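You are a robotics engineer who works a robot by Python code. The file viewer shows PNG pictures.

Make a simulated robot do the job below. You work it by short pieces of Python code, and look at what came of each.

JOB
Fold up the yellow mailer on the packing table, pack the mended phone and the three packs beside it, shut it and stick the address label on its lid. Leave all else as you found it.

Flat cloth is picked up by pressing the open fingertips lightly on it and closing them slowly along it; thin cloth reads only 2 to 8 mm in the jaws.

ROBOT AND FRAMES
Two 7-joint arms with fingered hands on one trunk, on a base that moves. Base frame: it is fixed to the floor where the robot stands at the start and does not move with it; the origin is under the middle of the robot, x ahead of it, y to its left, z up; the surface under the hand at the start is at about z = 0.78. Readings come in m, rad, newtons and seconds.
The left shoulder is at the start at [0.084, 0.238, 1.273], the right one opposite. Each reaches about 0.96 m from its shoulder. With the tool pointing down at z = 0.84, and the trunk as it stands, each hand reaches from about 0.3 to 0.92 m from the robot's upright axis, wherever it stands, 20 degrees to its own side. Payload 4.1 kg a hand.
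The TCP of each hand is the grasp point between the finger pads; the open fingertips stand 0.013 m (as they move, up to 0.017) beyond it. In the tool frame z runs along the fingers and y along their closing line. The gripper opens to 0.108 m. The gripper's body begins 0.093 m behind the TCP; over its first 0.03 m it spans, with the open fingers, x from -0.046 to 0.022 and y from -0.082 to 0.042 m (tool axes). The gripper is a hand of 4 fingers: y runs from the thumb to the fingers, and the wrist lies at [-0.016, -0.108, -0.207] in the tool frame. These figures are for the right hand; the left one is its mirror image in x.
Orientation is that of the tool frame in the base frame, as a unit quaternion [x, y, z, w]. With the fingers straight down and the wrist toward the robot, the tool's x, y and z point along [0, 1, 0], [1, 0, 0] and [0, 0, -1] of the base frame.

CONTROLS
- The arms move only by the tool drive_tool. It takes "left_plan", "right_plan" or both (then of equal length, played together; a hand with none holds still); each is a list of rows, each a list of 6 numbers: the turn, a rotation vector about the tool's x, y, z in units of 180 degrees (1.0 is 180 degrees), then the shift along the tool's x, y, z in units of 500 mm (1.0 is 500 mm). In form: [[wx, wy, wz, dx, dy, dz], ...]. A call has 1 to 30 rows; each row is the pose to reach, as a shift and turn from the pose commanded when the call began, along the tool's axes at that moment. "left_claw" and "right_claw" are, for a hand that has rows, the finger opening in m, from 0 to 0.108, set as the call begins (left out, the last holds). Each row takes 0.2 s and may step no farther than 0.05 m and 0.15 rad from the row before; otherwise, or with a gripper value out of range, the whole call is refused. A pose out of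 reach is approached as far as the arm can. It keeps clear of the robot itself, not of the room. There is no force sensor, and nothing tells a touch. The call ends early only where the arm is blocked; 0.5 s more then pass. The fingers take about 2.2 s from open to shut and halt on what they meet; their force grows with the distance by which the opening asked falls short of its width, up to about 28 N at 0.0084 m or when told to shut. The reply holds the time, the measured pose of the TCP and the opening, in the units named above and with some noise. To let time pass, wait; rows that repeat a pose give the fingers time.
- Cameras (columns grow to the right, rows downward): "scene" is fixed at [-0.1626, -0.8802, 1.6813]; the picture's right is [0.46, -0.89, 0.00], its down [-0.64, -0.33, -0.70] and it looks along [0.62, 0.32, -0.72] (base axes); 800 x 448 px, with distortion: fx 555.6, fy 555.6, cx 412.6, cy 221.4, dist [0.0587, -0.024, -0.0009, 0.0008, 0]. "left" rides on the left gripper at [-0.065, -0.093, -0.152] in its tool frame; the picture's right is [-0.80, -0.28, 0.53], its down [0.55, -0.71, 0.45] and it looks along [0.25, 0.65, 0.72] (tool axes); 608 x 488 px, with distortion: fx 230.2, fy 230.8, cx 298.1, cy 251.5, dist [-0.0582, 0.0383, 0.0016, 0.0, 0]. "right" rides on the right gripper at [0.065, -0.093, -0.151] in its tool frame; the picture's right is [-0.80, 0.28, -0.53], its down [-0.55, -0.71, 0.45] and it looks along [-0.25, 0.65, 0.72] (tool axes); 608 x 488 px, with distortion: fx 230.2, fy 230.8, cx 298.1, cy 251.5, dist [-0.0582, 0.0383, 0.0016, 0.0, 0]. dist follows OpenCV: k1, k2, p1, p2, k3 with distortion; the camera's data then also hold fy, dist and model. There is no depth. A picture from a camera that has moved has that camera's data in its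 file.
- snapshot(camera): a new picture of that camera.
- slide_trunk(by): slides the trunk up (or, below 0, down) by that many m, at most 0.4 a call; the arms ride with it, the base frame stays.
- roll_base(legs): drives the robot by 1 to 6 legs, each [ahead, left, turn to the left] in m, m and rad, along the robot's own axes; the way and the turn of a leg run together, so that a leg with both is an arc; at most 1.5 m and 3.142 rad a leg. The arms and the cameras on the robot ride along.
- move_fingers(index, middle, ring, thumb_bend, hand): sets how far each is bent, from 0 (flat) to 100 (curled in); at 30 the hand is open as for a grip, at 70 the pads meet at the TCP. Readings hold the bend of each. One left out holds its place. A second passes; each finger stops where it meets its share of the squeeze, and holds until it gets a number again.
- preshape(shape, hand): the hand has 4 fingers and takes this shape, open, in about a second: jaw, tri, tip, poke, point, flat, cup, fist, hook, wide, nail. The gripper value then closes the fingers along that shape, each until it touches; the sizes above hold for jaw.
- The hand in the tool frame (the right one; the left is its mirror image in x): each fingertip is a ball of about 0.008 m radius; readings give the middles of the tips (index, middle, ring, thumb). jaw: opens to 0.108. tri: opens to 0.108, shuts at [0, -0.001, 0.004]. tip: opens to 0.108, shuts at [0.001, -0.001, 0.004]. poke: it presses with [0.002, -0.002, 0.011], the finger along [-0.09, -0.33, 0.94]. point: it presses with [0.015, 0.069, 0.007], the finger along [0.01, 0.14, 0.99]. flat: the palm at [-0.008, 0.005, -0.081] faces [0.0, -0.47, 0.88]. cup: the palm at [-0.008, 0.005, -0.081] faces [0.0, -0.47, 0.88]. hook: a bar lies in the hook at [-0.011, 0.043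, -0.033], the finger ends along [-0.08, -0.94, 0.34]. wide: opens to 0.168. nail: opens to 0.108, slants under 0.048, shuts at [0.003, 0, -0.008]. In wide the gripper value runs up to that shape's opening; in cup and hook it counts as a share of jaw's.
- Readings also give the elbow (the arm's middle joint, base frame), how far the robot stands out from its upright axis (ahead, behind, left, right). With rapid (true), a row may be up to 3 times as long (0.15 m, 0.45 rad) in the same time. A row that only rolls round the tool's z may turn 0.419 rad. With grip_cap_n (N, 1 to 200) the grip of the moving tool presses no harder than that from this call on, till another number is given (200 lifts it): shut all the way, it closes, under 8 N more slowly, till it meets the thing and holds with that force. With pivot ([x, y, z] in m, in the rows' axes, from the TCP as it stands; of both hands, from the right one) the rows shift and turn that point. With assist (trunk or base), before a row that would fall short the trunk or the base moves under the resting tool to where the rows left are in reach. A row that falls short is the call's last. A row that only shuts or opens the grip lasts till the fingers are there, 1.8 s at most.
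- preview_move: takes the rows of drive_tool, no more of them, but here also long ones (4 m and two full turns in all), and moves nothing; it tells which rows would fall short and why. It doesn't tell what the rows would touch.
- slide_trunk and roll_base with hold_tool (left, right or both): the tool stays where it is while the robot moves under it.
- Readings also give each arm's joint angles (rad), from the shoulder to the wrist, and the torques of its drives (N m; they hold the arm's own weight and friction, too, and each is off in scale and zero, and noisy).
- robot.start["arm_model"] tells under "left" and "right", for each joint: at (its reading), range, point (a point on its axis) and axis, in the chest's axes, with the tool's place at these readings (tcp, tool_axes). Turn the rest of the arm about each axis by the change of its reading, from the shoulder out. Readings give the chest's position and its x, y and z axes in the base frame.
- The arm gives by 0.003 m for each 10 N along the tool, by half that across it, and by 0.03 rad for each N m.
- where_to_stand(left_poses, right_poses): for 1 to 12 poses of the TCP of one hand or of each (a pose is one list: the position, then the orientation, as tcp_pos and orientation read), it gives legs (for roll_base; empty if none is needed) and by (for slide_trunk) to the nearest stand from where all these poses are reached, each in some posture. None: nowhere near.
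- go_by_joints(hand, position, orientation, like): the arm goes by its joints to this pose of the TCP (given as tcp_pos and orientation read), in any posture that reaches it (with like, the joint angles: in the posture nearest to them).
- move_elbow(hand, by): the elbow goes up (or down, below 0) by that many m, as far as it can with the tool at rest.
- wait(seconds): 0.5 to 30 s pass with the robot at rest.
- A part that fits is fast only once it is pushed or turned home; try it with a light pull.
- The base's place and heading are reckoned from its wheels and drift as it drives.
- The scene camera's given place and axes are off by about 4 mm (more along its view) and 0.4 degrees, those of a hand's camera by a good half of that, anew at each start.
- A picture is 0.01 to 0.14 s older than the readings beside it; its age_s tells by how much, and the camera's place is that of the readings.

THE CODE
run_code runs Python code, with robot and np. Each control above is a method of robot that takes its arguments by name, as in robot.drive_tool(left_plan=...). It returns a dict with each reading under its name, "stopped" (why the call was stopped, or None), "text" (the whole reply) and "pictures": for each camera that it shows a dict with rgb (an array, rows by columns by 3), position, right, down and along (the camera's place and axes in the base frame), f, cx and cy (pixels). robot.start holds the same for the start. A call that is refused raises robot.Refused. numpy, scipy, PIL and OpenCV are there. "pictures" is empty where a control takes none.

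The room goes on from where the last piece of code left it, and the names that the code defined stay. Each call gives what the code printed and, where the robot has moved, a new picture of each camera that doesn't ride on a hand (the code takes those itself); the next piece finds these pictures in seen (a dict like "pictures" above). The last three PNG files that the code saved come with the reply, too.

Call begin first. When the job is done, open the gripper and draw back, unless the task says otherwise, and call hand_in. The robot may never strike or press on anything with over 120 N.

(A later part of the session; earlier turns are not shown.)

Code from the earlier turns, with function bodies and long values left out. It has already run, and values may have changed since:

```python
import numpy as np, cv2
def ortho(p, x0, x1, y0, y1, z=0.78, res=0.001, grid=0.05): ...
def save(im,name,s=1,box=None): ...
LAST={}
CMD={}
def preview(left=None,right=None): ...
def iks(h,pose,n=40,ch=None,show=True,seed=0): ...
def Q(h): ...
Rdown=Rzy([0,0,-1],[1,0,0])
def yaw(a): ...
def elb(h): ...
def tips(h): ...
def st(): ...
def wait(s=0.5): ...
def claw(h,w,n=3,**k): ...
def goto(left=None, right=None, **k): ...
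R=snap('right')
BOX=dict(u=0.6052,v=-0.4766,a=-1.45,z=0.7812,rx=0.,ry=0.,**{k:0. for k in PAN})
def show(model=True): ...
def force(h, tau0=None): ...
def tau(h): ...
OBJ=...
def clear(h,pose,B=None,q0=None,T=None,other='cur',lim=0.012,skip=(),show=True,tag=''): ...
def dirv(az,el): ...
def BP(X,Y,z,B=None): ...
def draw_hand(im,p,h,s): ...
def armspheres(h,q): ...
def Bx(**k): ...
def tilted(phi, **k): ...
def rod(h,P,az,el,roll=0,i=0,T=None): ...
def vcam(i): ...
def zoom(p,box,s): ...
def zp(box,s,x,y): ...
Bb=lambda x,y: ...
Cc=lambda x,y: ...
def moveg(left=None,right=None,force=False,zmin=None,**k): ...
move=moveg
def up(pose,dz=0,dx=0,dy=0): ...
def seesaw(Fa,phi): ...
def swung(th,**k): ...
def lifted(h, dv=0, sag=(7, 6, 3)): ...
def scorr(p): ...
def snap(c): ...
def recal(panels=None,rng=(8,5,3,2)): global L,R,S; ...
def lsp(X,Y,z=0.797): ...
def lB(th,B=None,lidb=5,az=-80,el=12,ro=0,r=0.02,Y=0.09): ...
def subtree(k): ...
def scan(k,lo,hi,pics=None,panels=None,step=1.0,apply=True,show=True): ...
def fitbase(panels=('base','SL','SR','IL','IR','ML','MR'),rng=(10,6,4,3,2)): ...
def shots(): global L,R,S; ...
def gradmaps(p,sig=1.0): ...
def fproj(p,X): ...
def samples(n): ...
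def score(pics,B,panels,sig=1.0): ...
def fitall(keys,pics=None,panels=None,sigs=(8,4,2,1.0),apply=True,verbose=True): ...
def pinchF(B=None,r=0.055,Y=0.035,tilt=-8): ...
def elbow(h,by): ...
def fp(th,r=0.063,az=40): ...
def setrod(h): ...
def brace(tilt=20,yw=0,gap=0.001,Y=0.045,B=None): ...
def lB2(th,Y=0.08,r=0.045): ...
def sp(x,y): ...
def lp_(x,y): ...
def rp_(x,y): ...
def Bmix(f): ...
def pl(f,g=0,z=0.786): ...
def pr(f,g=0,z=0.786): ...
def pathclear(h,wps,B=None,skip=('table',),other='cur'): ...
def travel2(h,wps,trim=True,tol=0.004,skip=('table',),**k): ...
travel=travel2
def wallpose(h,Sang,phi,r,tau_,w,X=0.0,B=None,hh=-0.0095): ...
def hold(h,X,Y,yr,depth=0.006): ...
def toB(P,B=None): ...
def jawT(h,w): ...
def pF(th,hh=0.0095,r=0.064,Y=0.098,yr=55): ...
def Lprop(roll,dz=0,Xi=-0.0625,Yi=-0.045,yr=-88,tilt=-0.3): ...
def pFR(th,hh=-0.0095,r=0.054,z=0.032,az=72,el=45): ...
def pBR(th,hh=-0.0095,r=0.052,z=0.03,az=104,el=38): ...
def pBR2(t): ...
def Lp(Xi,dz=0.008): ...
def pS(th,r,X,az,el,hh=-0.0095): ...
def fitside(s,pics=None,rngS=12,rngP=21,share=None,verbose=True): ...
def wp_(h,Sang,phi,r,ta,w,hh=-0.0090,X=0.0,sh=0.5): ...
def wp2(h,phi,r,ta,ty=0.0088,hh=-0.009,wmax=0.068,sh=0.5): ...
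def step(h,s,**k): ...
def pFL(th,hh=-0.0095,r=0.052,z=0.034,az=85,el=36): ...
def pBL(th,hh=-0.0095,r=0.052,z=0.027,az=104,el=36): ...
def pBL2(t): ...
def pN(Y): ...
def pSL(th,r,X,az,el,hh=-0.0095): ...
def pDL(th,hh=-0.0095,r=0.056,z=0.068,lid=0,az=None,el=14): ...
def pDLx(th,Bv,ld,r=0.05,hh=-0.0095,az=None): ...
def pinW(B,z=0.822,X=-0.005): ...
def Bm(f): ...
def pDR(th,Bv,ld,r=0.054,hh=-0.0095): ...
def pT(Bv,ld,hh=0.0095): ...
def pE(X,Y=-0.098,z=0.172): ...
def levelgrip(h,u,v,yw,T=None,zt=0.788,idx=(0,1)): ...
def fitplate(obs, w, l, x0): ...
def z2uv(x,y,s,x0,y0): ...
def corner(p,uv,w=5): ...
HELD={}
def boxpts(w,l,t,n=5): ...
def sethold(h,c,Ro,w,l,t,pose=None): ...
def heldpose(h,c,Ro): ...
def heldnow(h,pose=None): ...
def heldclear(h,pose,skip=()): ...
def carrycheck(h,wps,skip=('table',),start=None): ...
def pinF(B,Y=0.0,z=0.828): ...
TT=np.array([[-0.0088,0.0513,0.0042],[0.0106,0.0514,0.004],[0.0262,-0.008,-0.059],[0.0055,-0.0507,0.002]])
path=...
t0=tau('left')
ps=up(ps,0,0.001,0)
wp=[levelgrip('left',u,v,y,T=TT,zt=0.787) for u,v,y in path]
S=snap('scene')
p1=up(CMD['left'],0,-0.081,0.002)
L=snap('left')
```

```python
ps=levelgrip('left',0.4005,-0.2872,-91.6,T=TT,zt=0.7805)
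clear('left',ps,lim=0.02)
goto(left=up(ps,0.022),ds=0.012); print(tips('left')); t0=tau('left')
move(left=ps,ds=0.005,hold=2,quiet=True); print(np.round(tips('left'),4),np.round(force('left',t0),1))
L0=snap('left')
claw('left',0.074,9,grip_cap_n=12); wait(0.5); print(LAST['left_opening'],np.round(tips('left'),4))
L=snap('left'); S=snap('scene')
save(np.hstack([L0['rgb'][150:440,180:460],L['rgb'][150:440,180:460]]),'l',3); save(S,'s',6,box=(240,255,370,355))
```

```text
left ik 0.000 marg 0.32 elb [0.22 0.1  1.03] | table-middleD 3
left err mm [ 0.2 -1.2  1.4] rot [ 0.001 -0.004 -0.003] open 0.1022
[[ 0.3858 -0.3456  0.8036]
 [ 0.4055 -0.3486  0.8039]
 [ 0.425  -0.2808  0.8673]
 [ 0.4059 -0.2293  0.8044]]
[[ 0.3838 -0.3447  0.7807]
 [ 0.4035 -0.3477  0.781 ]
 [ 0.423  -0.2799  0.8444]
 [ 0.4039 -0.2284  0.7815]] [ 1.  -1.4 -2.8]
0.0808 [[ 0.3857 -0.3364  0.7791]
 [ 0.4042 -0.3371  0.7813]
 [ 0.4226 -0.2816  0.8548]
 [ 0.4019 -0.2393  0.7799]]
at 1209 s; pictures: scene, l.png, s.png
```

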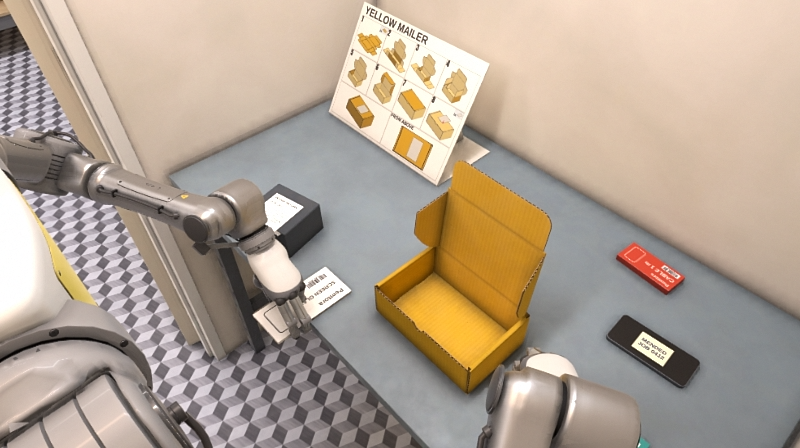

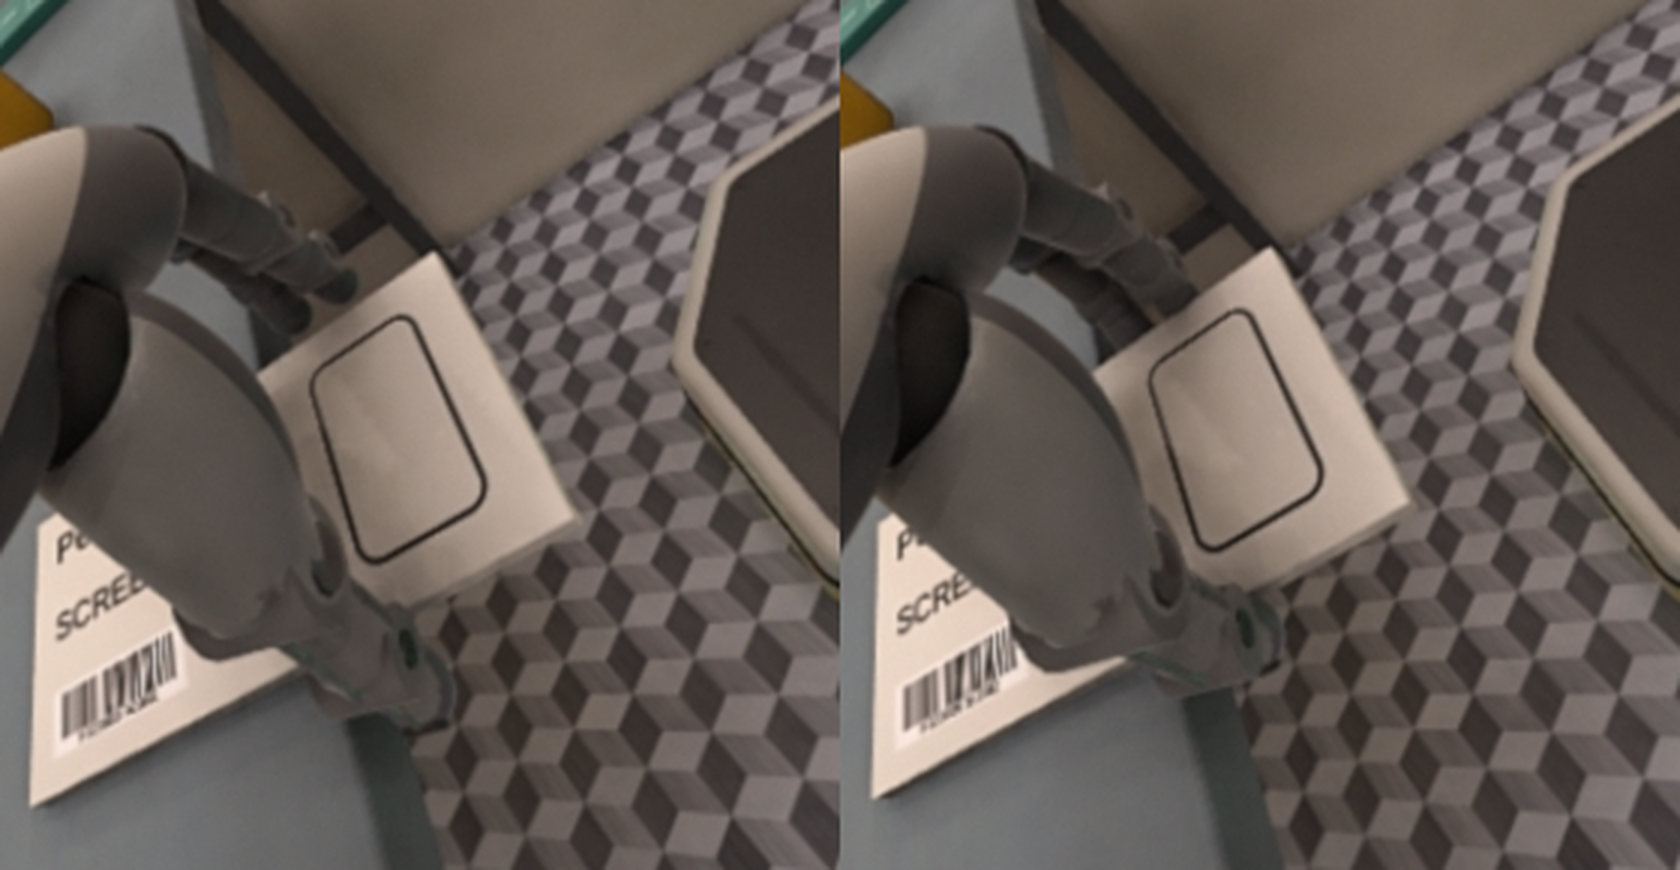

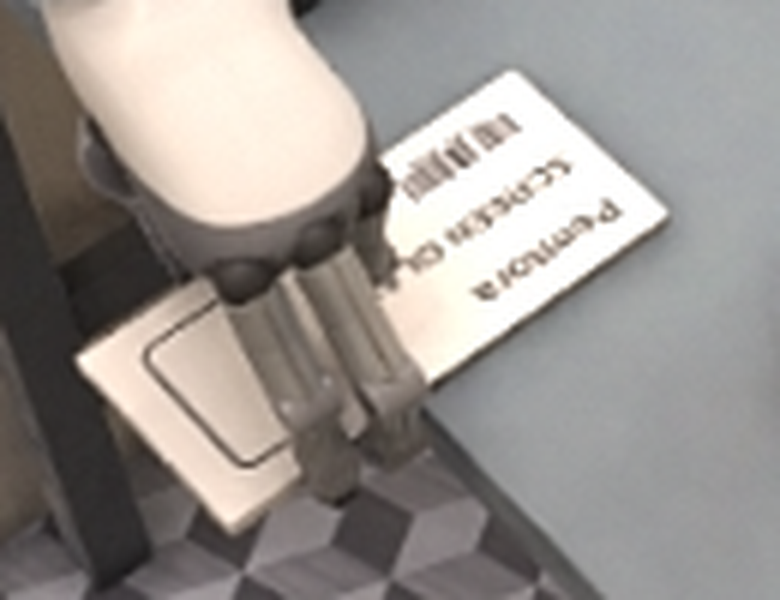

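```python
cs=[z2uv(1270-840,248,3,180,150),z2uv(1409-840,500,3,180,150),z2uv(874-840,794,3,180,150)]
print([np.round(corner(L,c,3),1) for c in cs])
p0=CMD['left']
move(left=up(p0,0.014),ds=0.004,hold=1,quiet=True); L=snap('left'); print(LAST['left_opening'],[np.round(corner(L,c,3),1) for c in cs])
p1=up(p0,0.014,0.07); move(left=p1,ds=0.012,hold=1,quiet=True)
move(left=[up(p1,0.012),p1,up(p1,0.012,0.01),p1,up(p1,0.015,0,0.005),up(p1,0.004)],ds=0.03,hold=2,quiet=True)
L=snap('left'); print(LAST['left_opening'],[np.round(corner(L,c,3),1) for c in cs]); print(np.array(LAST['left_fingertips']))
x=fitplate([(L,s,corner(L,c,3)) for s,c in zip(((1,-1),(-1,-1),(-1,1)),cs)],0.0875,0.176,[0.51,-0.288,0.80,-91,0,0]); print(tips('left'))
save(L,'l',3,box=(180,150,460,440))
```

```text
[array([323.1, 231.6], dtype=float32), array([369.6, 316.4], dtype=float32), array([190.7, 416. ], dtype=float32)]
0.0807 [array([322.9, 231. ], dtype=float32), array([369.9, 316.6], dtype=float32), array([190.8, 414.2], dtype=float32)]
0.0809 [array([322.7, 231.5], dtype=float32), array([370. , 316.3], dtype=float32), array([193.1, 415.3], dtype=float32)]
[[-0.0097  0.0481  0.0043]
 [ 0.0091  0.0499  0.0034]
 [ 0.0268 -0.0042 -0.071 ]
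 [ 0.0048 -0.0479  0.0032]]
plate [  0.5108  -0.293    0.7976 -91.3098  -0.1488  -0.9816] res [ 0.  0.  0.  0. -0.  0.]
[[ 0.5978 -0.3387  0.7981]
 [ 0.4218 -0.3347  0.7986]
 [ 0.4238 -0.2472  0.7971]
 [ 0.5998 -0.2513  0.7966]]
[[ 0.454  -0.3352  0.7994]
 [ 0.4728 -0.3376  0.8004]
 [ 0.4918 -0.2825  0.8738]
 [ 0.4713 -0.2397  0.7987]]
at 1215 s; pictures: scene, l.png
```

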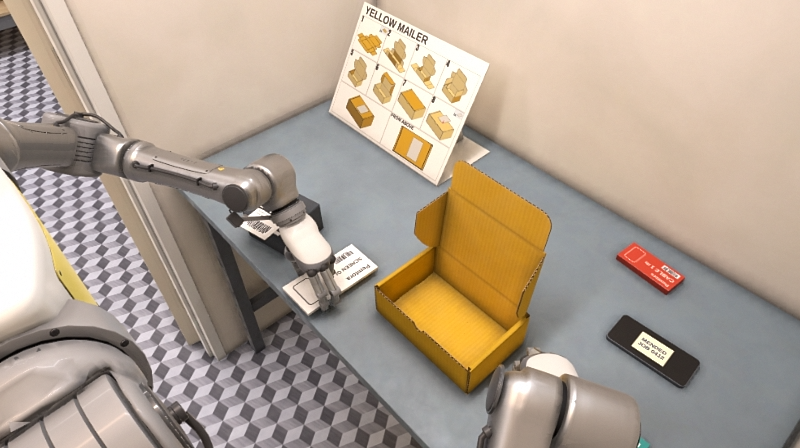

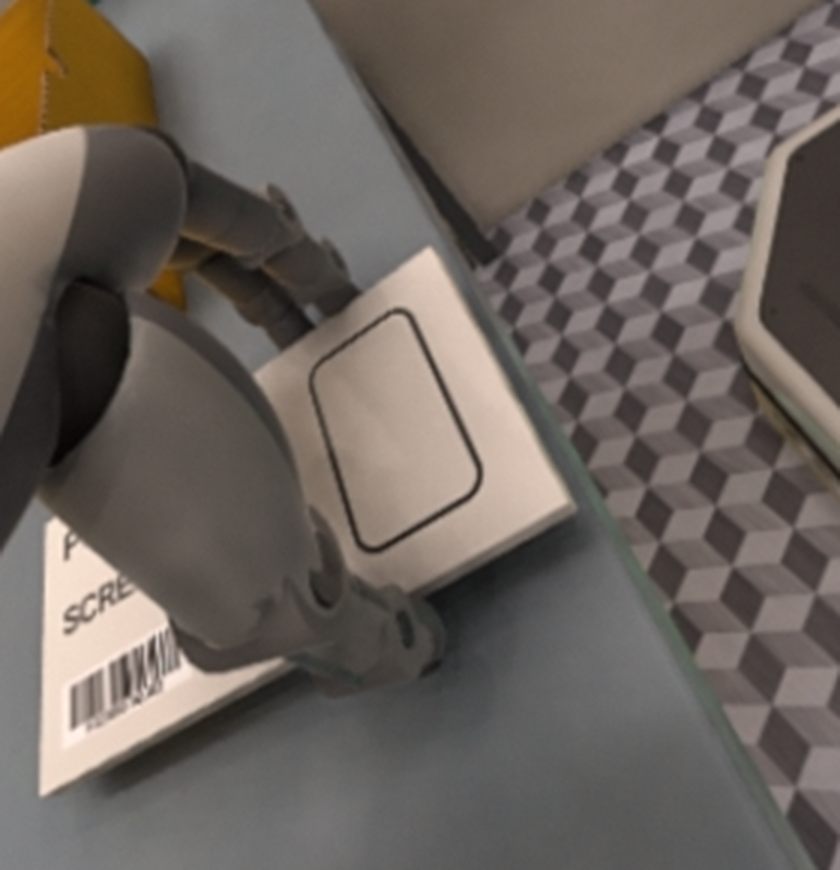

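```python
wait(5); L=snap('left'); print(LAST['left_opening'],[np.round(corner(L,c,3),1) for c in cs])
Tm=tips('left'); mid=(Tm[:2].mean(0)+Tm[3])/2
sethold('left',[0.511,mid[1]-0.0012,mid[2]+0.001],yaw(-91.4),0.0875,0.176,0.004); print(HELD['left']['c'])
a=BOX['a']
wG=[heldpose('left',[0.515,-0.289,0.89],yaw(-91.4)),heldpose('left',[0.535,-0.40,0.89],yaw(-45)),heldpose('left',BP(-0.05,0.0,0.89),yaw(a)),heldpose('left',BP(0.003,0.0,0.88),yaw(a)),heldpose('left',BP(0.003,0.0,0.793),yaw(a))]
carrycheck('left',wG,skip=('table','base'))
```

```text
0.0801 [array([323.2, 231.1], dtype=float32), array([369.2, 316.2], dtype=float32), array([193.7, 414.7], dtype=float32)]
[0.0459 0.0004 0.0026]
0 [ 0.469 -0.287  0.892] hand 51 ('disp', 'thumbM') held 67 ('SL',) marg 0.29 ikerr 0.000 elbV 0.09..0.10
1 [ 0.502 -0.432  0.892] hand 20 ('F', 'middleD') held 24 ('ML',) marg 0.27 ikerr 0.000 elbV -0.06..0.10
2 [ 0.547 -0.568  0.892] hand 23 ('F', 'indexD') held 24 ('ML',) marg 0.27 ikerr 0.000 elbV -0.27..-0.07
3 [ 0.6   -0.57   0.882] hand 17 ('F', 'thumbD') held 22 ('DL',) marg 0.27 ikerr 0.000 elbV -0.27..-0.27
4 [ 0.6   -0.57   0.795] hand 13 ('B', 'indexM') held 22 ('IR',) marg 0.27 ikerr 0.000 elbV -0.27..-0.27
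at 1220 s; pictures: scene
```

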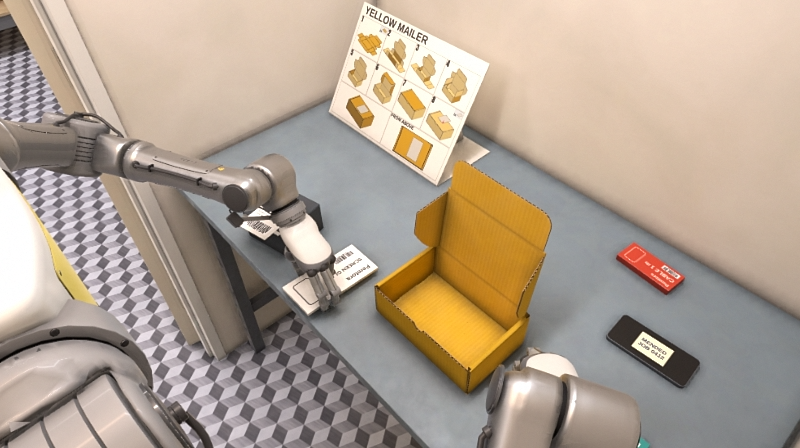

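```python
def chk(h,lo):
    print('open',LAST[h+'_opening'],end='; ')
    if LAST[h+'_opening']<lo: raise RuntimeError('lost grip')
move(left=wG[0],ds=0.012,quiet=True); chk('left',0.078)
move(left=wG[1:3],ds=0.018,dr=0.08,quiet=True); chk('left',0.078)
goto(left=wG[3],ds=0.012); chk('left',0.078)
shots(); print([np.round(corner(L,c,3),1) for c in cs]); show()
```

```text
open 0.08; open 0.0808; left err mm [-0.1  0.9  1.7] rot [ 0.008 -0.003  0.005] open 0.0807
open 0.0807; [array([322. , 231.1], dtype=float32), array([369.5, 316.1], dtype=float32), array([190.8, 414.2], dtype=float32)]
at 1231 s; pictures: scene, s.png, lr.png
```

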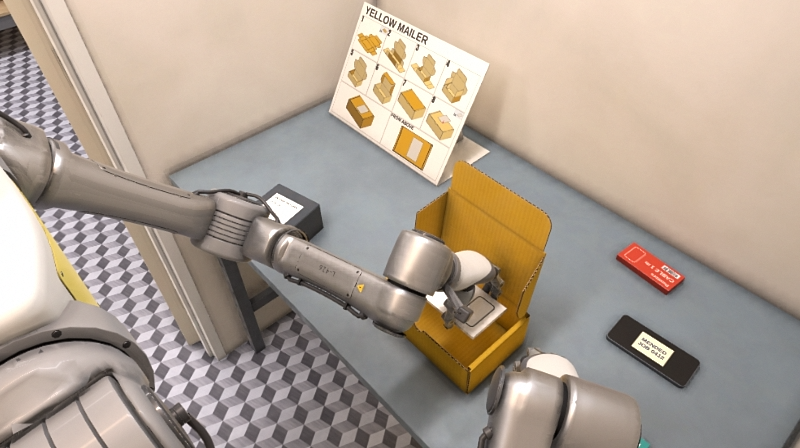

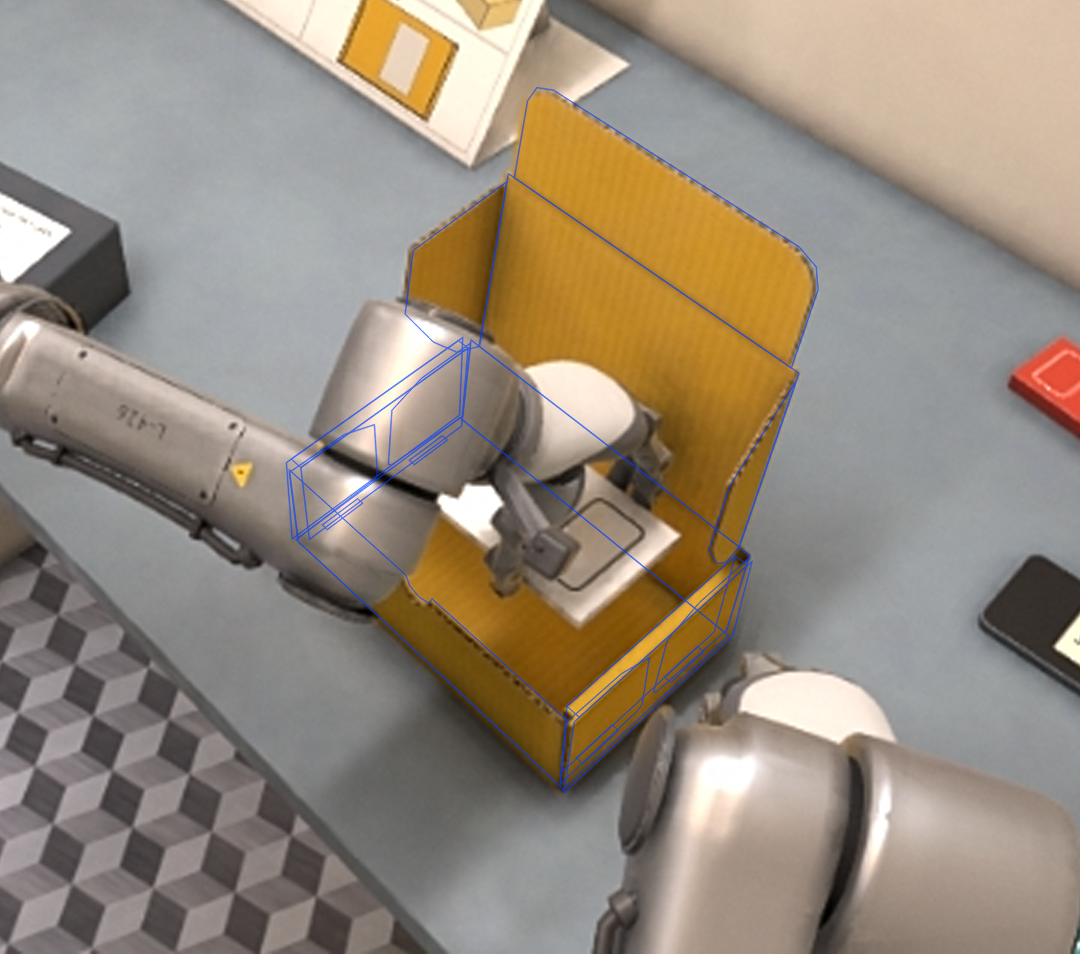

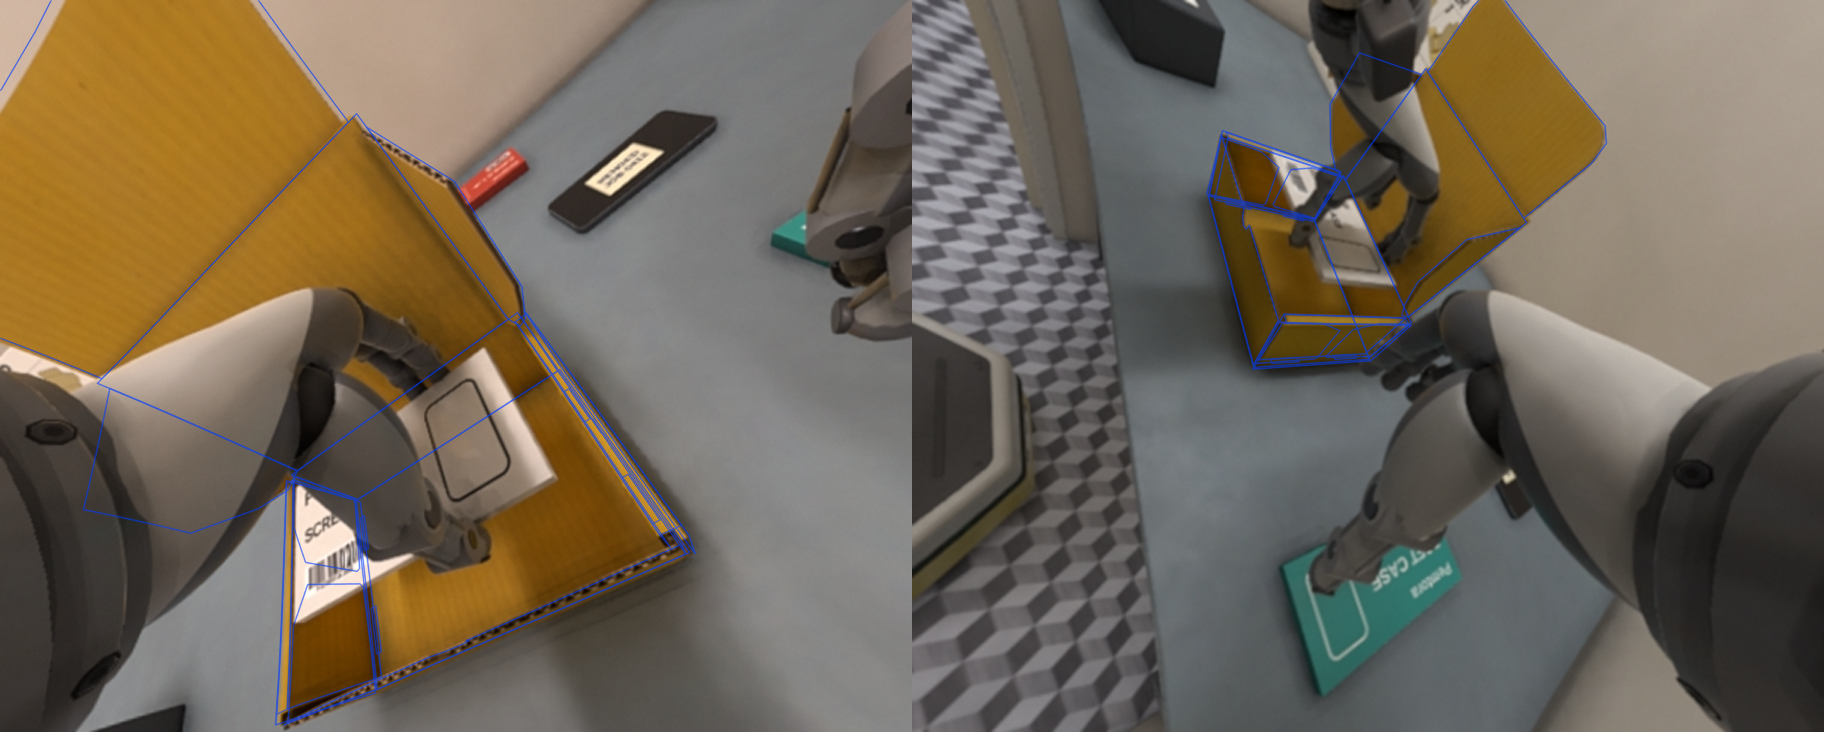

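```python
t0=tau('left')
move(left=heldpose('left',BP(0.003,0.0,0.83),yaw(a)),ds=0.01,quiet=True); print(np.round(force('left',t0),1),toB(tips('left')))
move(left=heldpose('left',BP(0.003,0.0,0.7915),yaw(a)),ds=0.007,hold=2,quiet=True); print(np.round(force('left',t0),1),toB(tips('left')),LAST['left_opening'])
claw('left',0.096,6)
move(left=up(CMD['left'],0.11),ds=0.015,quiet=True)
HELD.clear()
shots(); show(False)
```

```text
[ 0.8 -0.3 -0.6] [[ 0.0506 -0.0546  0.0485]
 [ 0.0506 -0.0355  0.0483]
 [-0.0045 -0.0184  0.123 ]
 [-0.0465 -0.0394  0.0481]]
[1.7 0.4 4. ] [[ 0.0511 -0.0558  0.0117]
 [ 0.0511 -0.0367  0.0115]
 [-0.0035 -0.0195  0.0866]
 [-0.0461 -0.0406  0.0121]] 0.0808
at 1239 s; pictures: scene, s.png, lr.png
```

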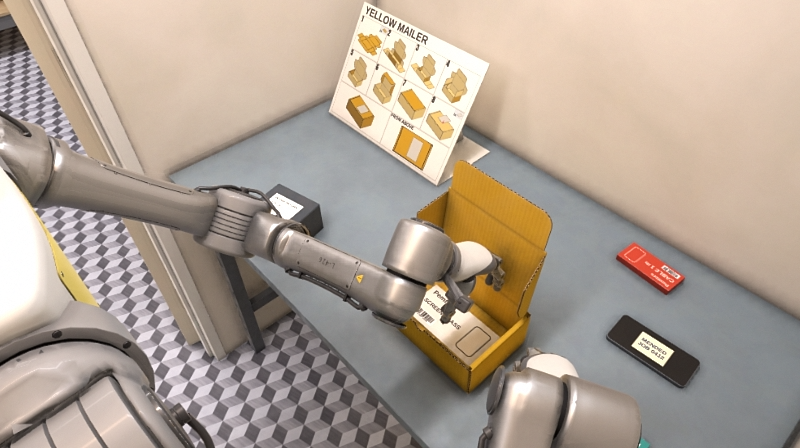

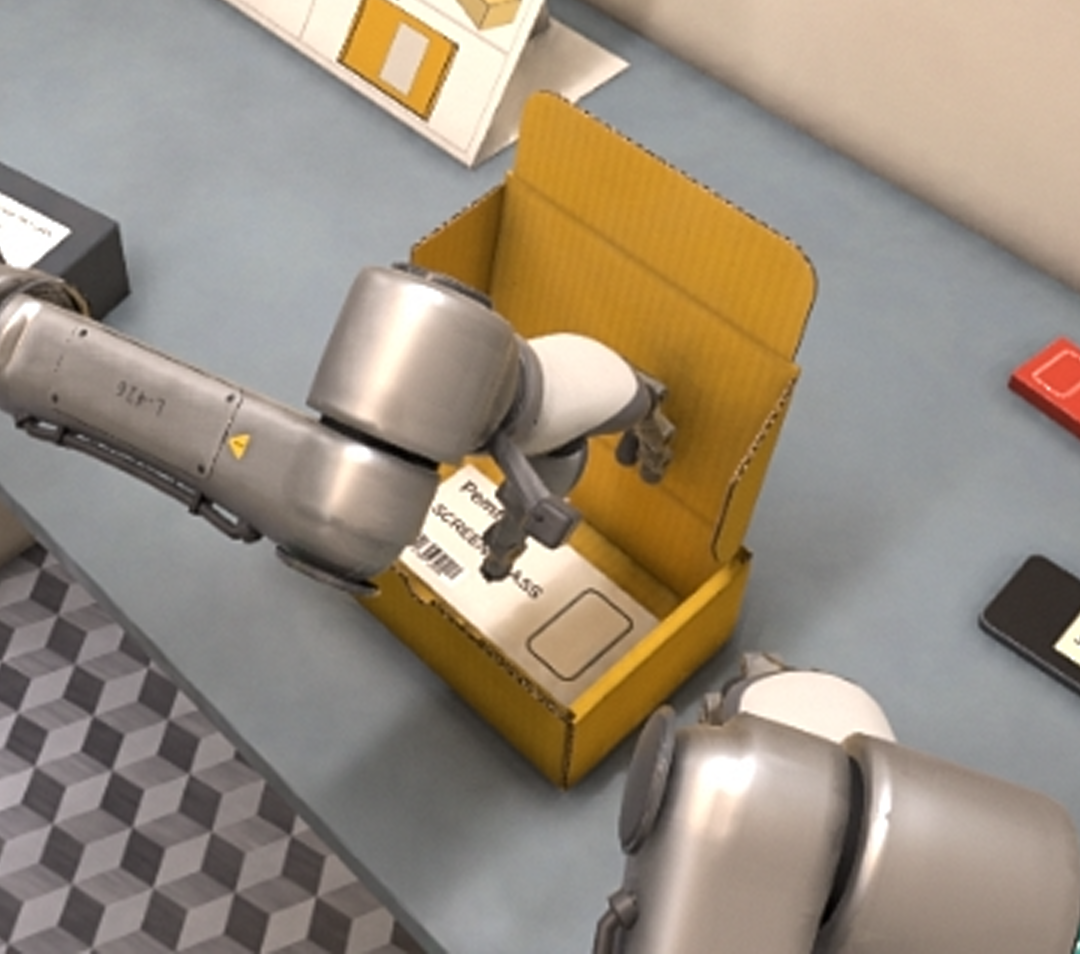

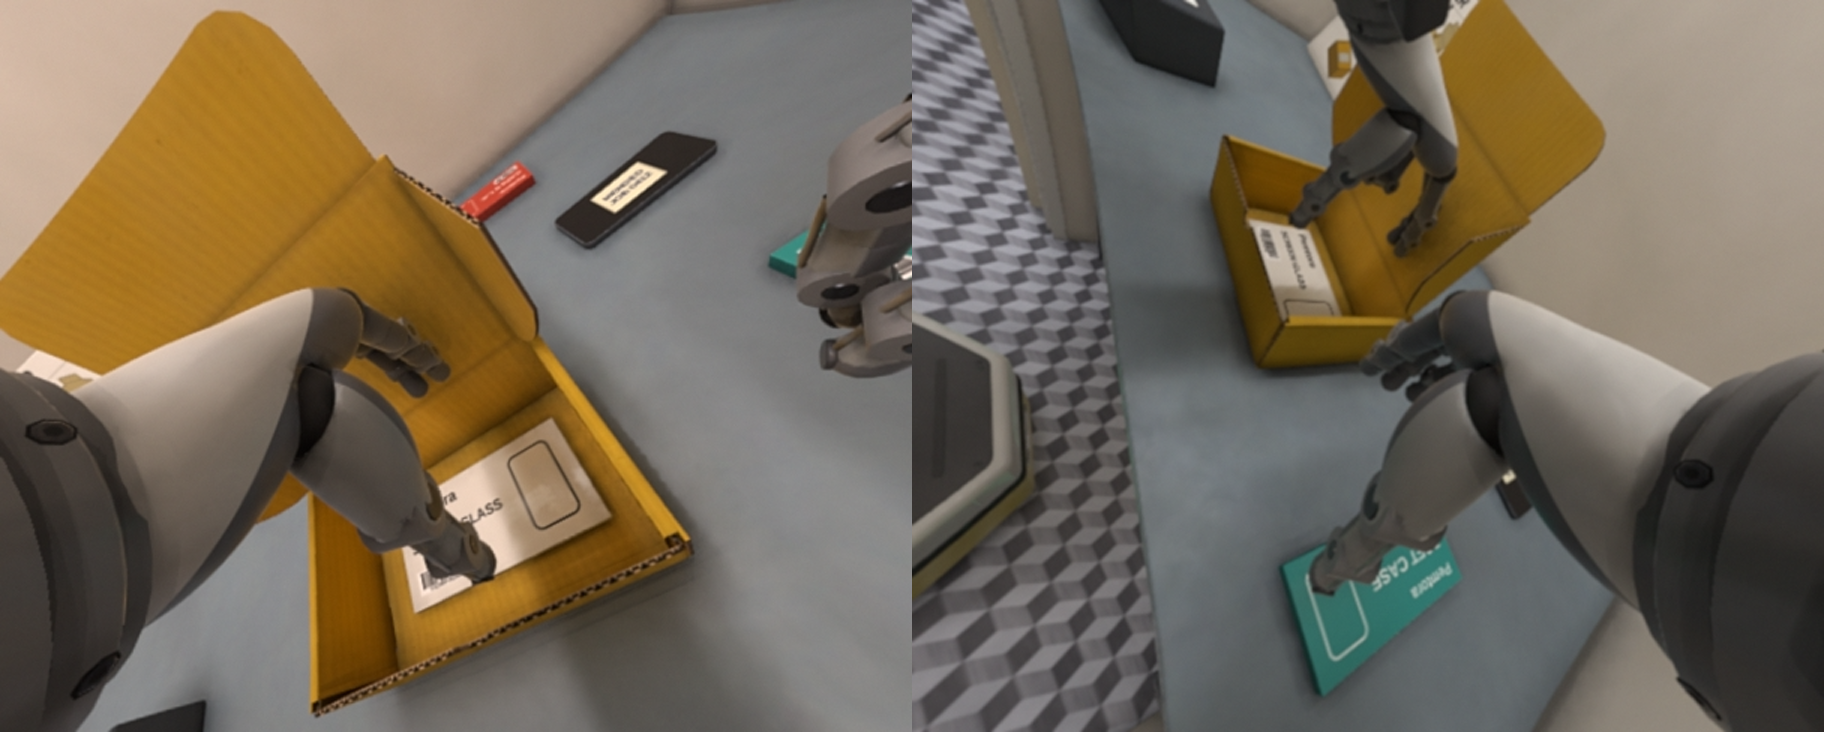

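```python
fitall(['u','v','a','F','B','lid','DL','DR'],sigs=(4,2,1.0)); a=BOX['a']
L1=L
travel('left',[(np.array([0.52,-0.55,0.93]),Rdown),(np.array([0.52,-0.33,0.95]),yaw(-20)*Rdown)],trim=False)
shots()
save(np.hstack([ortho(R,0.45,0.70,-0.96,-0.76,0.795,0.0004,0.02),ortho(L,0.45,0.70,-0.96,-0.76,0.795,0.0004,0.02)]),'o1')
save(np.hstack([ortho(p,0.75,1.05,-0.93,-0.62,0.789,0.0005,0.02) for p in (S,L1)]),'o2')
for y in (90,-90):
    print(y); iks('right',(np.array([0.575,-0.86,0.795]),yaw(y)*Rdown),n=30,show=8)
```

```text
{'u': 0.6012, 'v': -0.5241, 'a': -1.4, 'F': 88.5, 'B': 86.0, 'lid': -3.7, 'DL': 85.8, 'DR': 77.8} score 1.43
90
[ 0.7   1.07 -0.96  1.2   2.04 -1.18 -1.63] marg 0.82 elb [ 0.29 -0.95  1.16]
[ 0.68  1.02 -1.09  0.81 -0.91  1.24  1.1 ] marg 0.76 elb [ 0.29 -0.94  1.14]
[ 0.55  0.9  -0.6   0.76 -1.33  1.42  1.17] marg 0.59 elb [ 0.28 -0.92  1.09]
[ 1.05  1.09 -2.04  0.96 -0.12  1.    0.81] marg 0.52 elb [ 0.33 -0.93  1.22]
[ 0.51  0.81 -0.31  0.75 -1.59  1.53  1.18] marg 0.48 elb [ 0.27 -0.9   1.07]
[ 0.46  0.81 -0.27  1.21  1.52 -1.55 -1.54] marg 0.46 elb [ 0.26 -0.9   1.06]
[ 1.11  1.09 -1.76  1.09  2.67 -0.97 -1.94] marg 0.19 elb [ 0.35 -0.92  1.24]
[ 0.49  0.55  0.41  0.81 -2.3   1.82  1.09] marg 0.18 elb [ 0.28 -0.84  1.02]
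-90
[ 0.69  0.97 -0.94  1.42 -2.51  1.65 -1.02] marg 0.36 elb [ 0.3  -0.92  1.13]
[ 0.33  0.15  0.06  1.42 -0.51 -1.71  1.46] marg 0.29 elb [ 0.24 -0.7   0.93]
[ 1.07  1.05 -1.81  1.72  0.92 -1.4   2.75] marg 0.25 elb [ 0.35 -0.92  1.22]
[ 0.32  0.5  -0.38  1.52 -0.04 -1.85  1.84] marg 0.16 elb [ 0.23 -0.81  0.97]
[ 0.56 -0.27  0.97  1.72  2.15  1.33 -2.44] marg 0.13 elb [ 0.28 -0.55  0.97]
[ 0.3   0.32  0.17  1.61  2.76  1.82 -1.87] marg 0.10 elb [ 0.22 -0.76  0.95]
[ 1.25 -0.33  2.05  1.34 -1.8  -0.65  1.01] marg 0.07 elb [ 0.4  -0.49  1.13]
[ 1.47 -0.19  2.53  1.38 -2.33 -0.36  1.26] marg 0.04 elb [ 0.44 -0.5   1.19]
at 1244 s; pictures: scene, o1.png, o2.png
```

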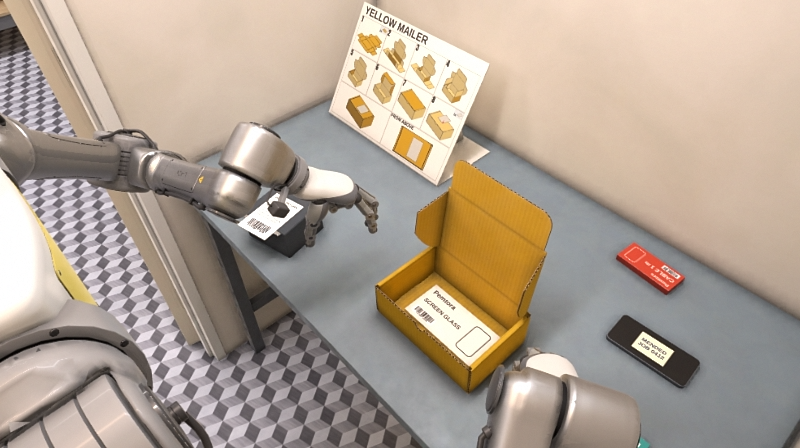

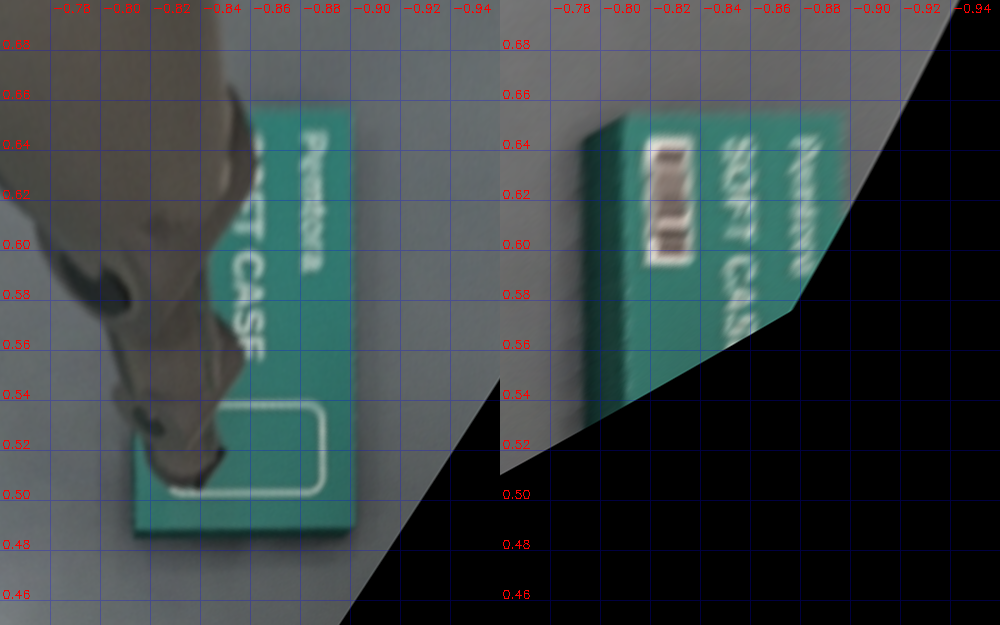

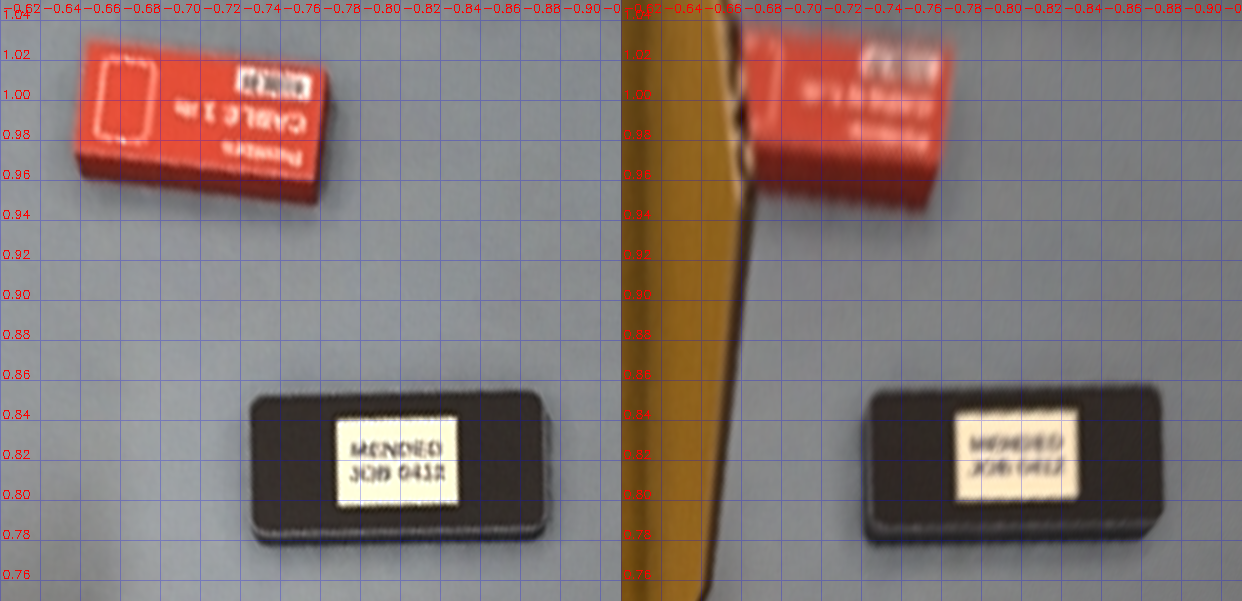

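```python
OBJ['case']=((0.574,-0.8575,0.786),(0.085,0.045,0.006),0.5); OBJ['phone']=((0.82,-0.82,0.7845),(0.035,0.074,0.0045),1); OBJ['cable']=((0.985,-0.72,0.79),(0.028,0.062,0.01),-6)
TR=np.array(LAST['right_fingertips']); print(TR)
for y in (90.5,-89.5):
    q=Q('right')
    for yy in np.linspace(45,y,6):
        q,_=clear('right',(np.array([0.56,-0.82,0.88]),yaw(yy)*Rdown),q0=q,show=False)
    q,_=clear('right',levelgrip('right',0.574,-0.8575,y,zt=0.79),q0=q,lim=0.06,skip=('table','case')); print(np.round(q,2))
print(OBJ['wallR'])
```

```text
[[ 0.0082  0.0629  0.0038]
 [-0.0107  0.0623  0.0037]
 [-0.0279  0.0625  0.    ]
 [-0.0066 -0.061   0.0022]]
 right ik 0.000 marg 0.39 elb [ 0.26 -0.89  1.05] | wallR-j6 32
[ 0.43  0.75 -0.17  1.22  1.44 -1.62 -1.56]
 right ik 0.000 marg 0.32 elb [ 0.24 -0.68  0.93] | DR-j6 23
[ 0.34  0.12  0.09  1.4  -0.56 -1.69  1.44]
((0.4, -1.16, 1.2), (0.9, 0.1, 1.2), -1.6)
at 1244 s; pictures: none, as the robot has not moved
```

```python
save(np.hstack([ortho(p,0.35,1.15,-1.15,-0.75,0.78,0.001,0.05) for p in (S,L1,R)]),'o1'); save(np.hstack([L['rgb'],R['rgb']]),'lr',1.5)
```

```text
at 1244 s; pictures: o1.png, lr.png
```

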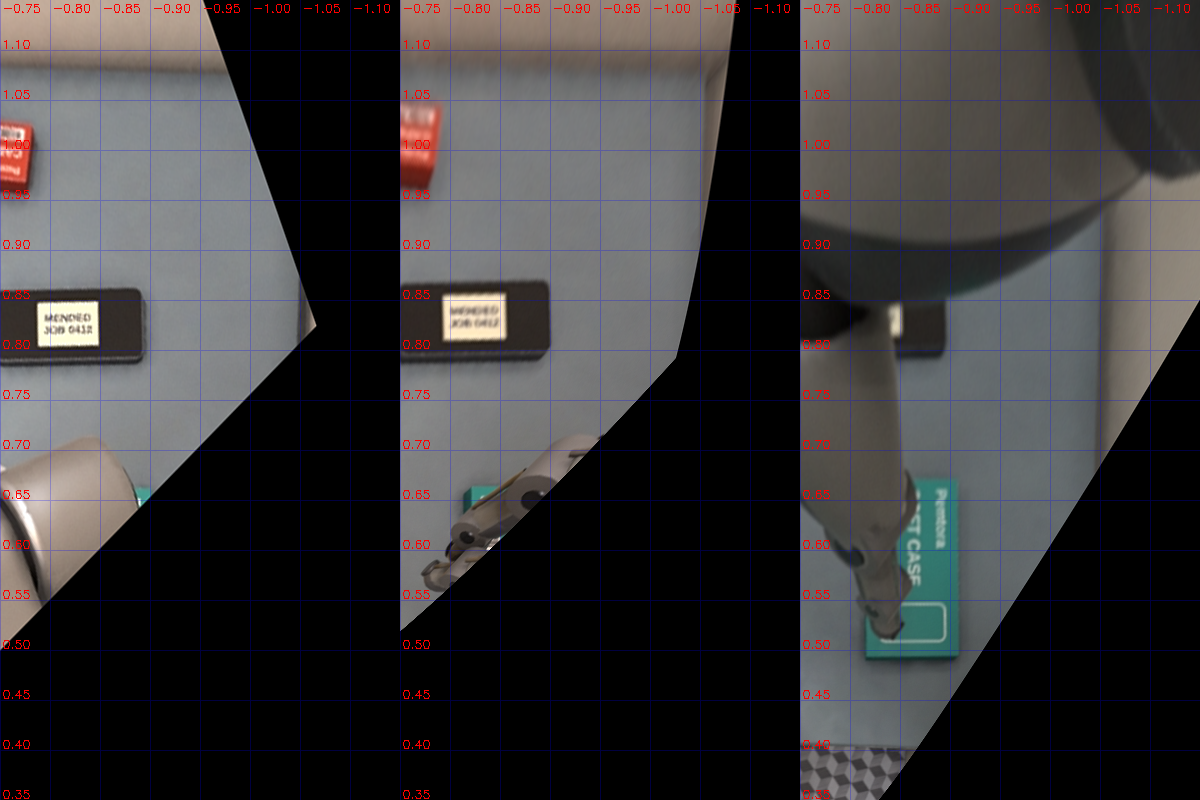

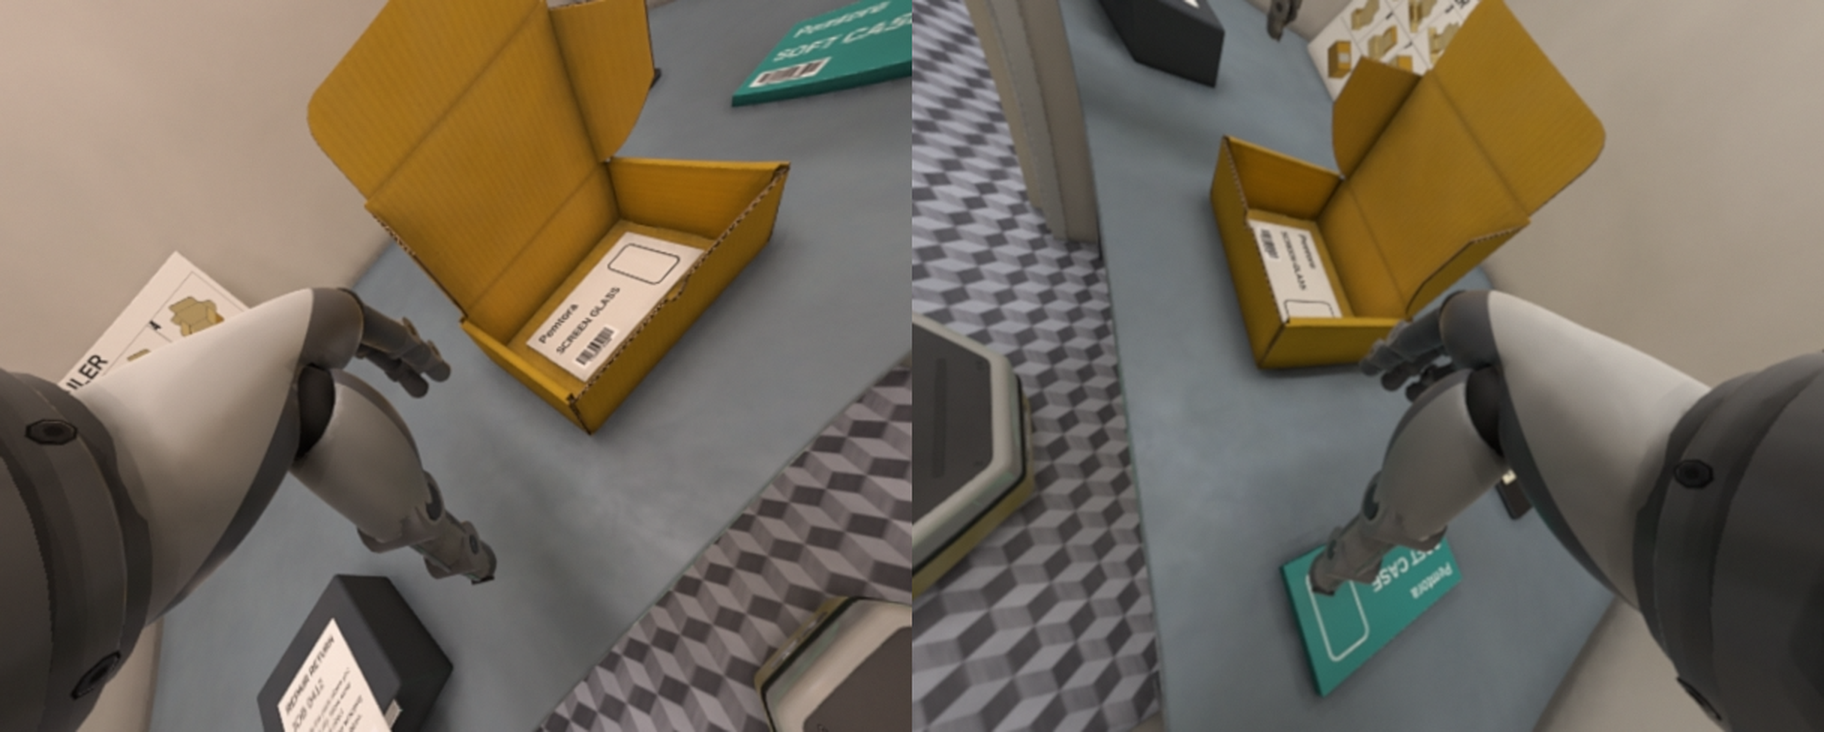

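```python
wps=[(np.array([0.54,-0.80,0.90]),yaw(0)*Rdown),(np.array([0.56,-0.85,0.89]),yaw(-50)*Rdown),(np.array([0.574,-0.8575,0.86]),yaw(-89.5)*Rdown)]
carrycheck('right',wps); preview(right=wps)
travel('right',wps); st()
R=snap('right'); save(R,'r',1.5); save(ortho(R,0.45,0.70,-0.96,-0.76,0.792,0.0004,0.02),'o1')
```

```text
0 [ 0.54 -0.8   0.9 ] hand 82 ('SR', 'indexD') held 9000 () marg 0.32 ikerr 0.000 elbV -0.88..-0.82
1 [ 0.56 -0.85  0.89] hand 86 ('case', 'indexD') held 9000 () marg 0.32 ikerr 0.000 elbV -0.81..-0.75
2 [ 0.574 -0.858  0.86 ] hand 41 ('DR', 'j6') held 9000 () marg 0.16 ikerr 0.000 elbV -0.74..-0.69
every row is in reach
right fingertips at the last pose, as now bent (base frame): [[0.261, -1.057, 0.858], [0.244, -1.051, 0.856], [0.227, -1.046, 0.86], [0.285, -0.935, 0.859]]
left [ 0.5171 -0.3303  0.9512] z [ 0. -0. -1.] y [ 0.94 -0.34  0.  ] open 0.098 q [ 0.57  0.65 -0.96  2.35  0.32 -1.61  1.02] elb [0.31 0.02 1.03]
right [ 0.5749 -0.8581  0.8603] z [ 0.  0. -1.] y [ 0.01 -1.    0.  ] open 0.1027 q [ 0.37  0.13  0.11  1.57 -0.56 -1.85  1.32] elb [ 0.25 -0.69  0.94]
base [ 0.011 -0.41  -0.637] chestz 1.2824 t 1253.5
at 1254 s; pictures: scene, r.png, o1.png
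```

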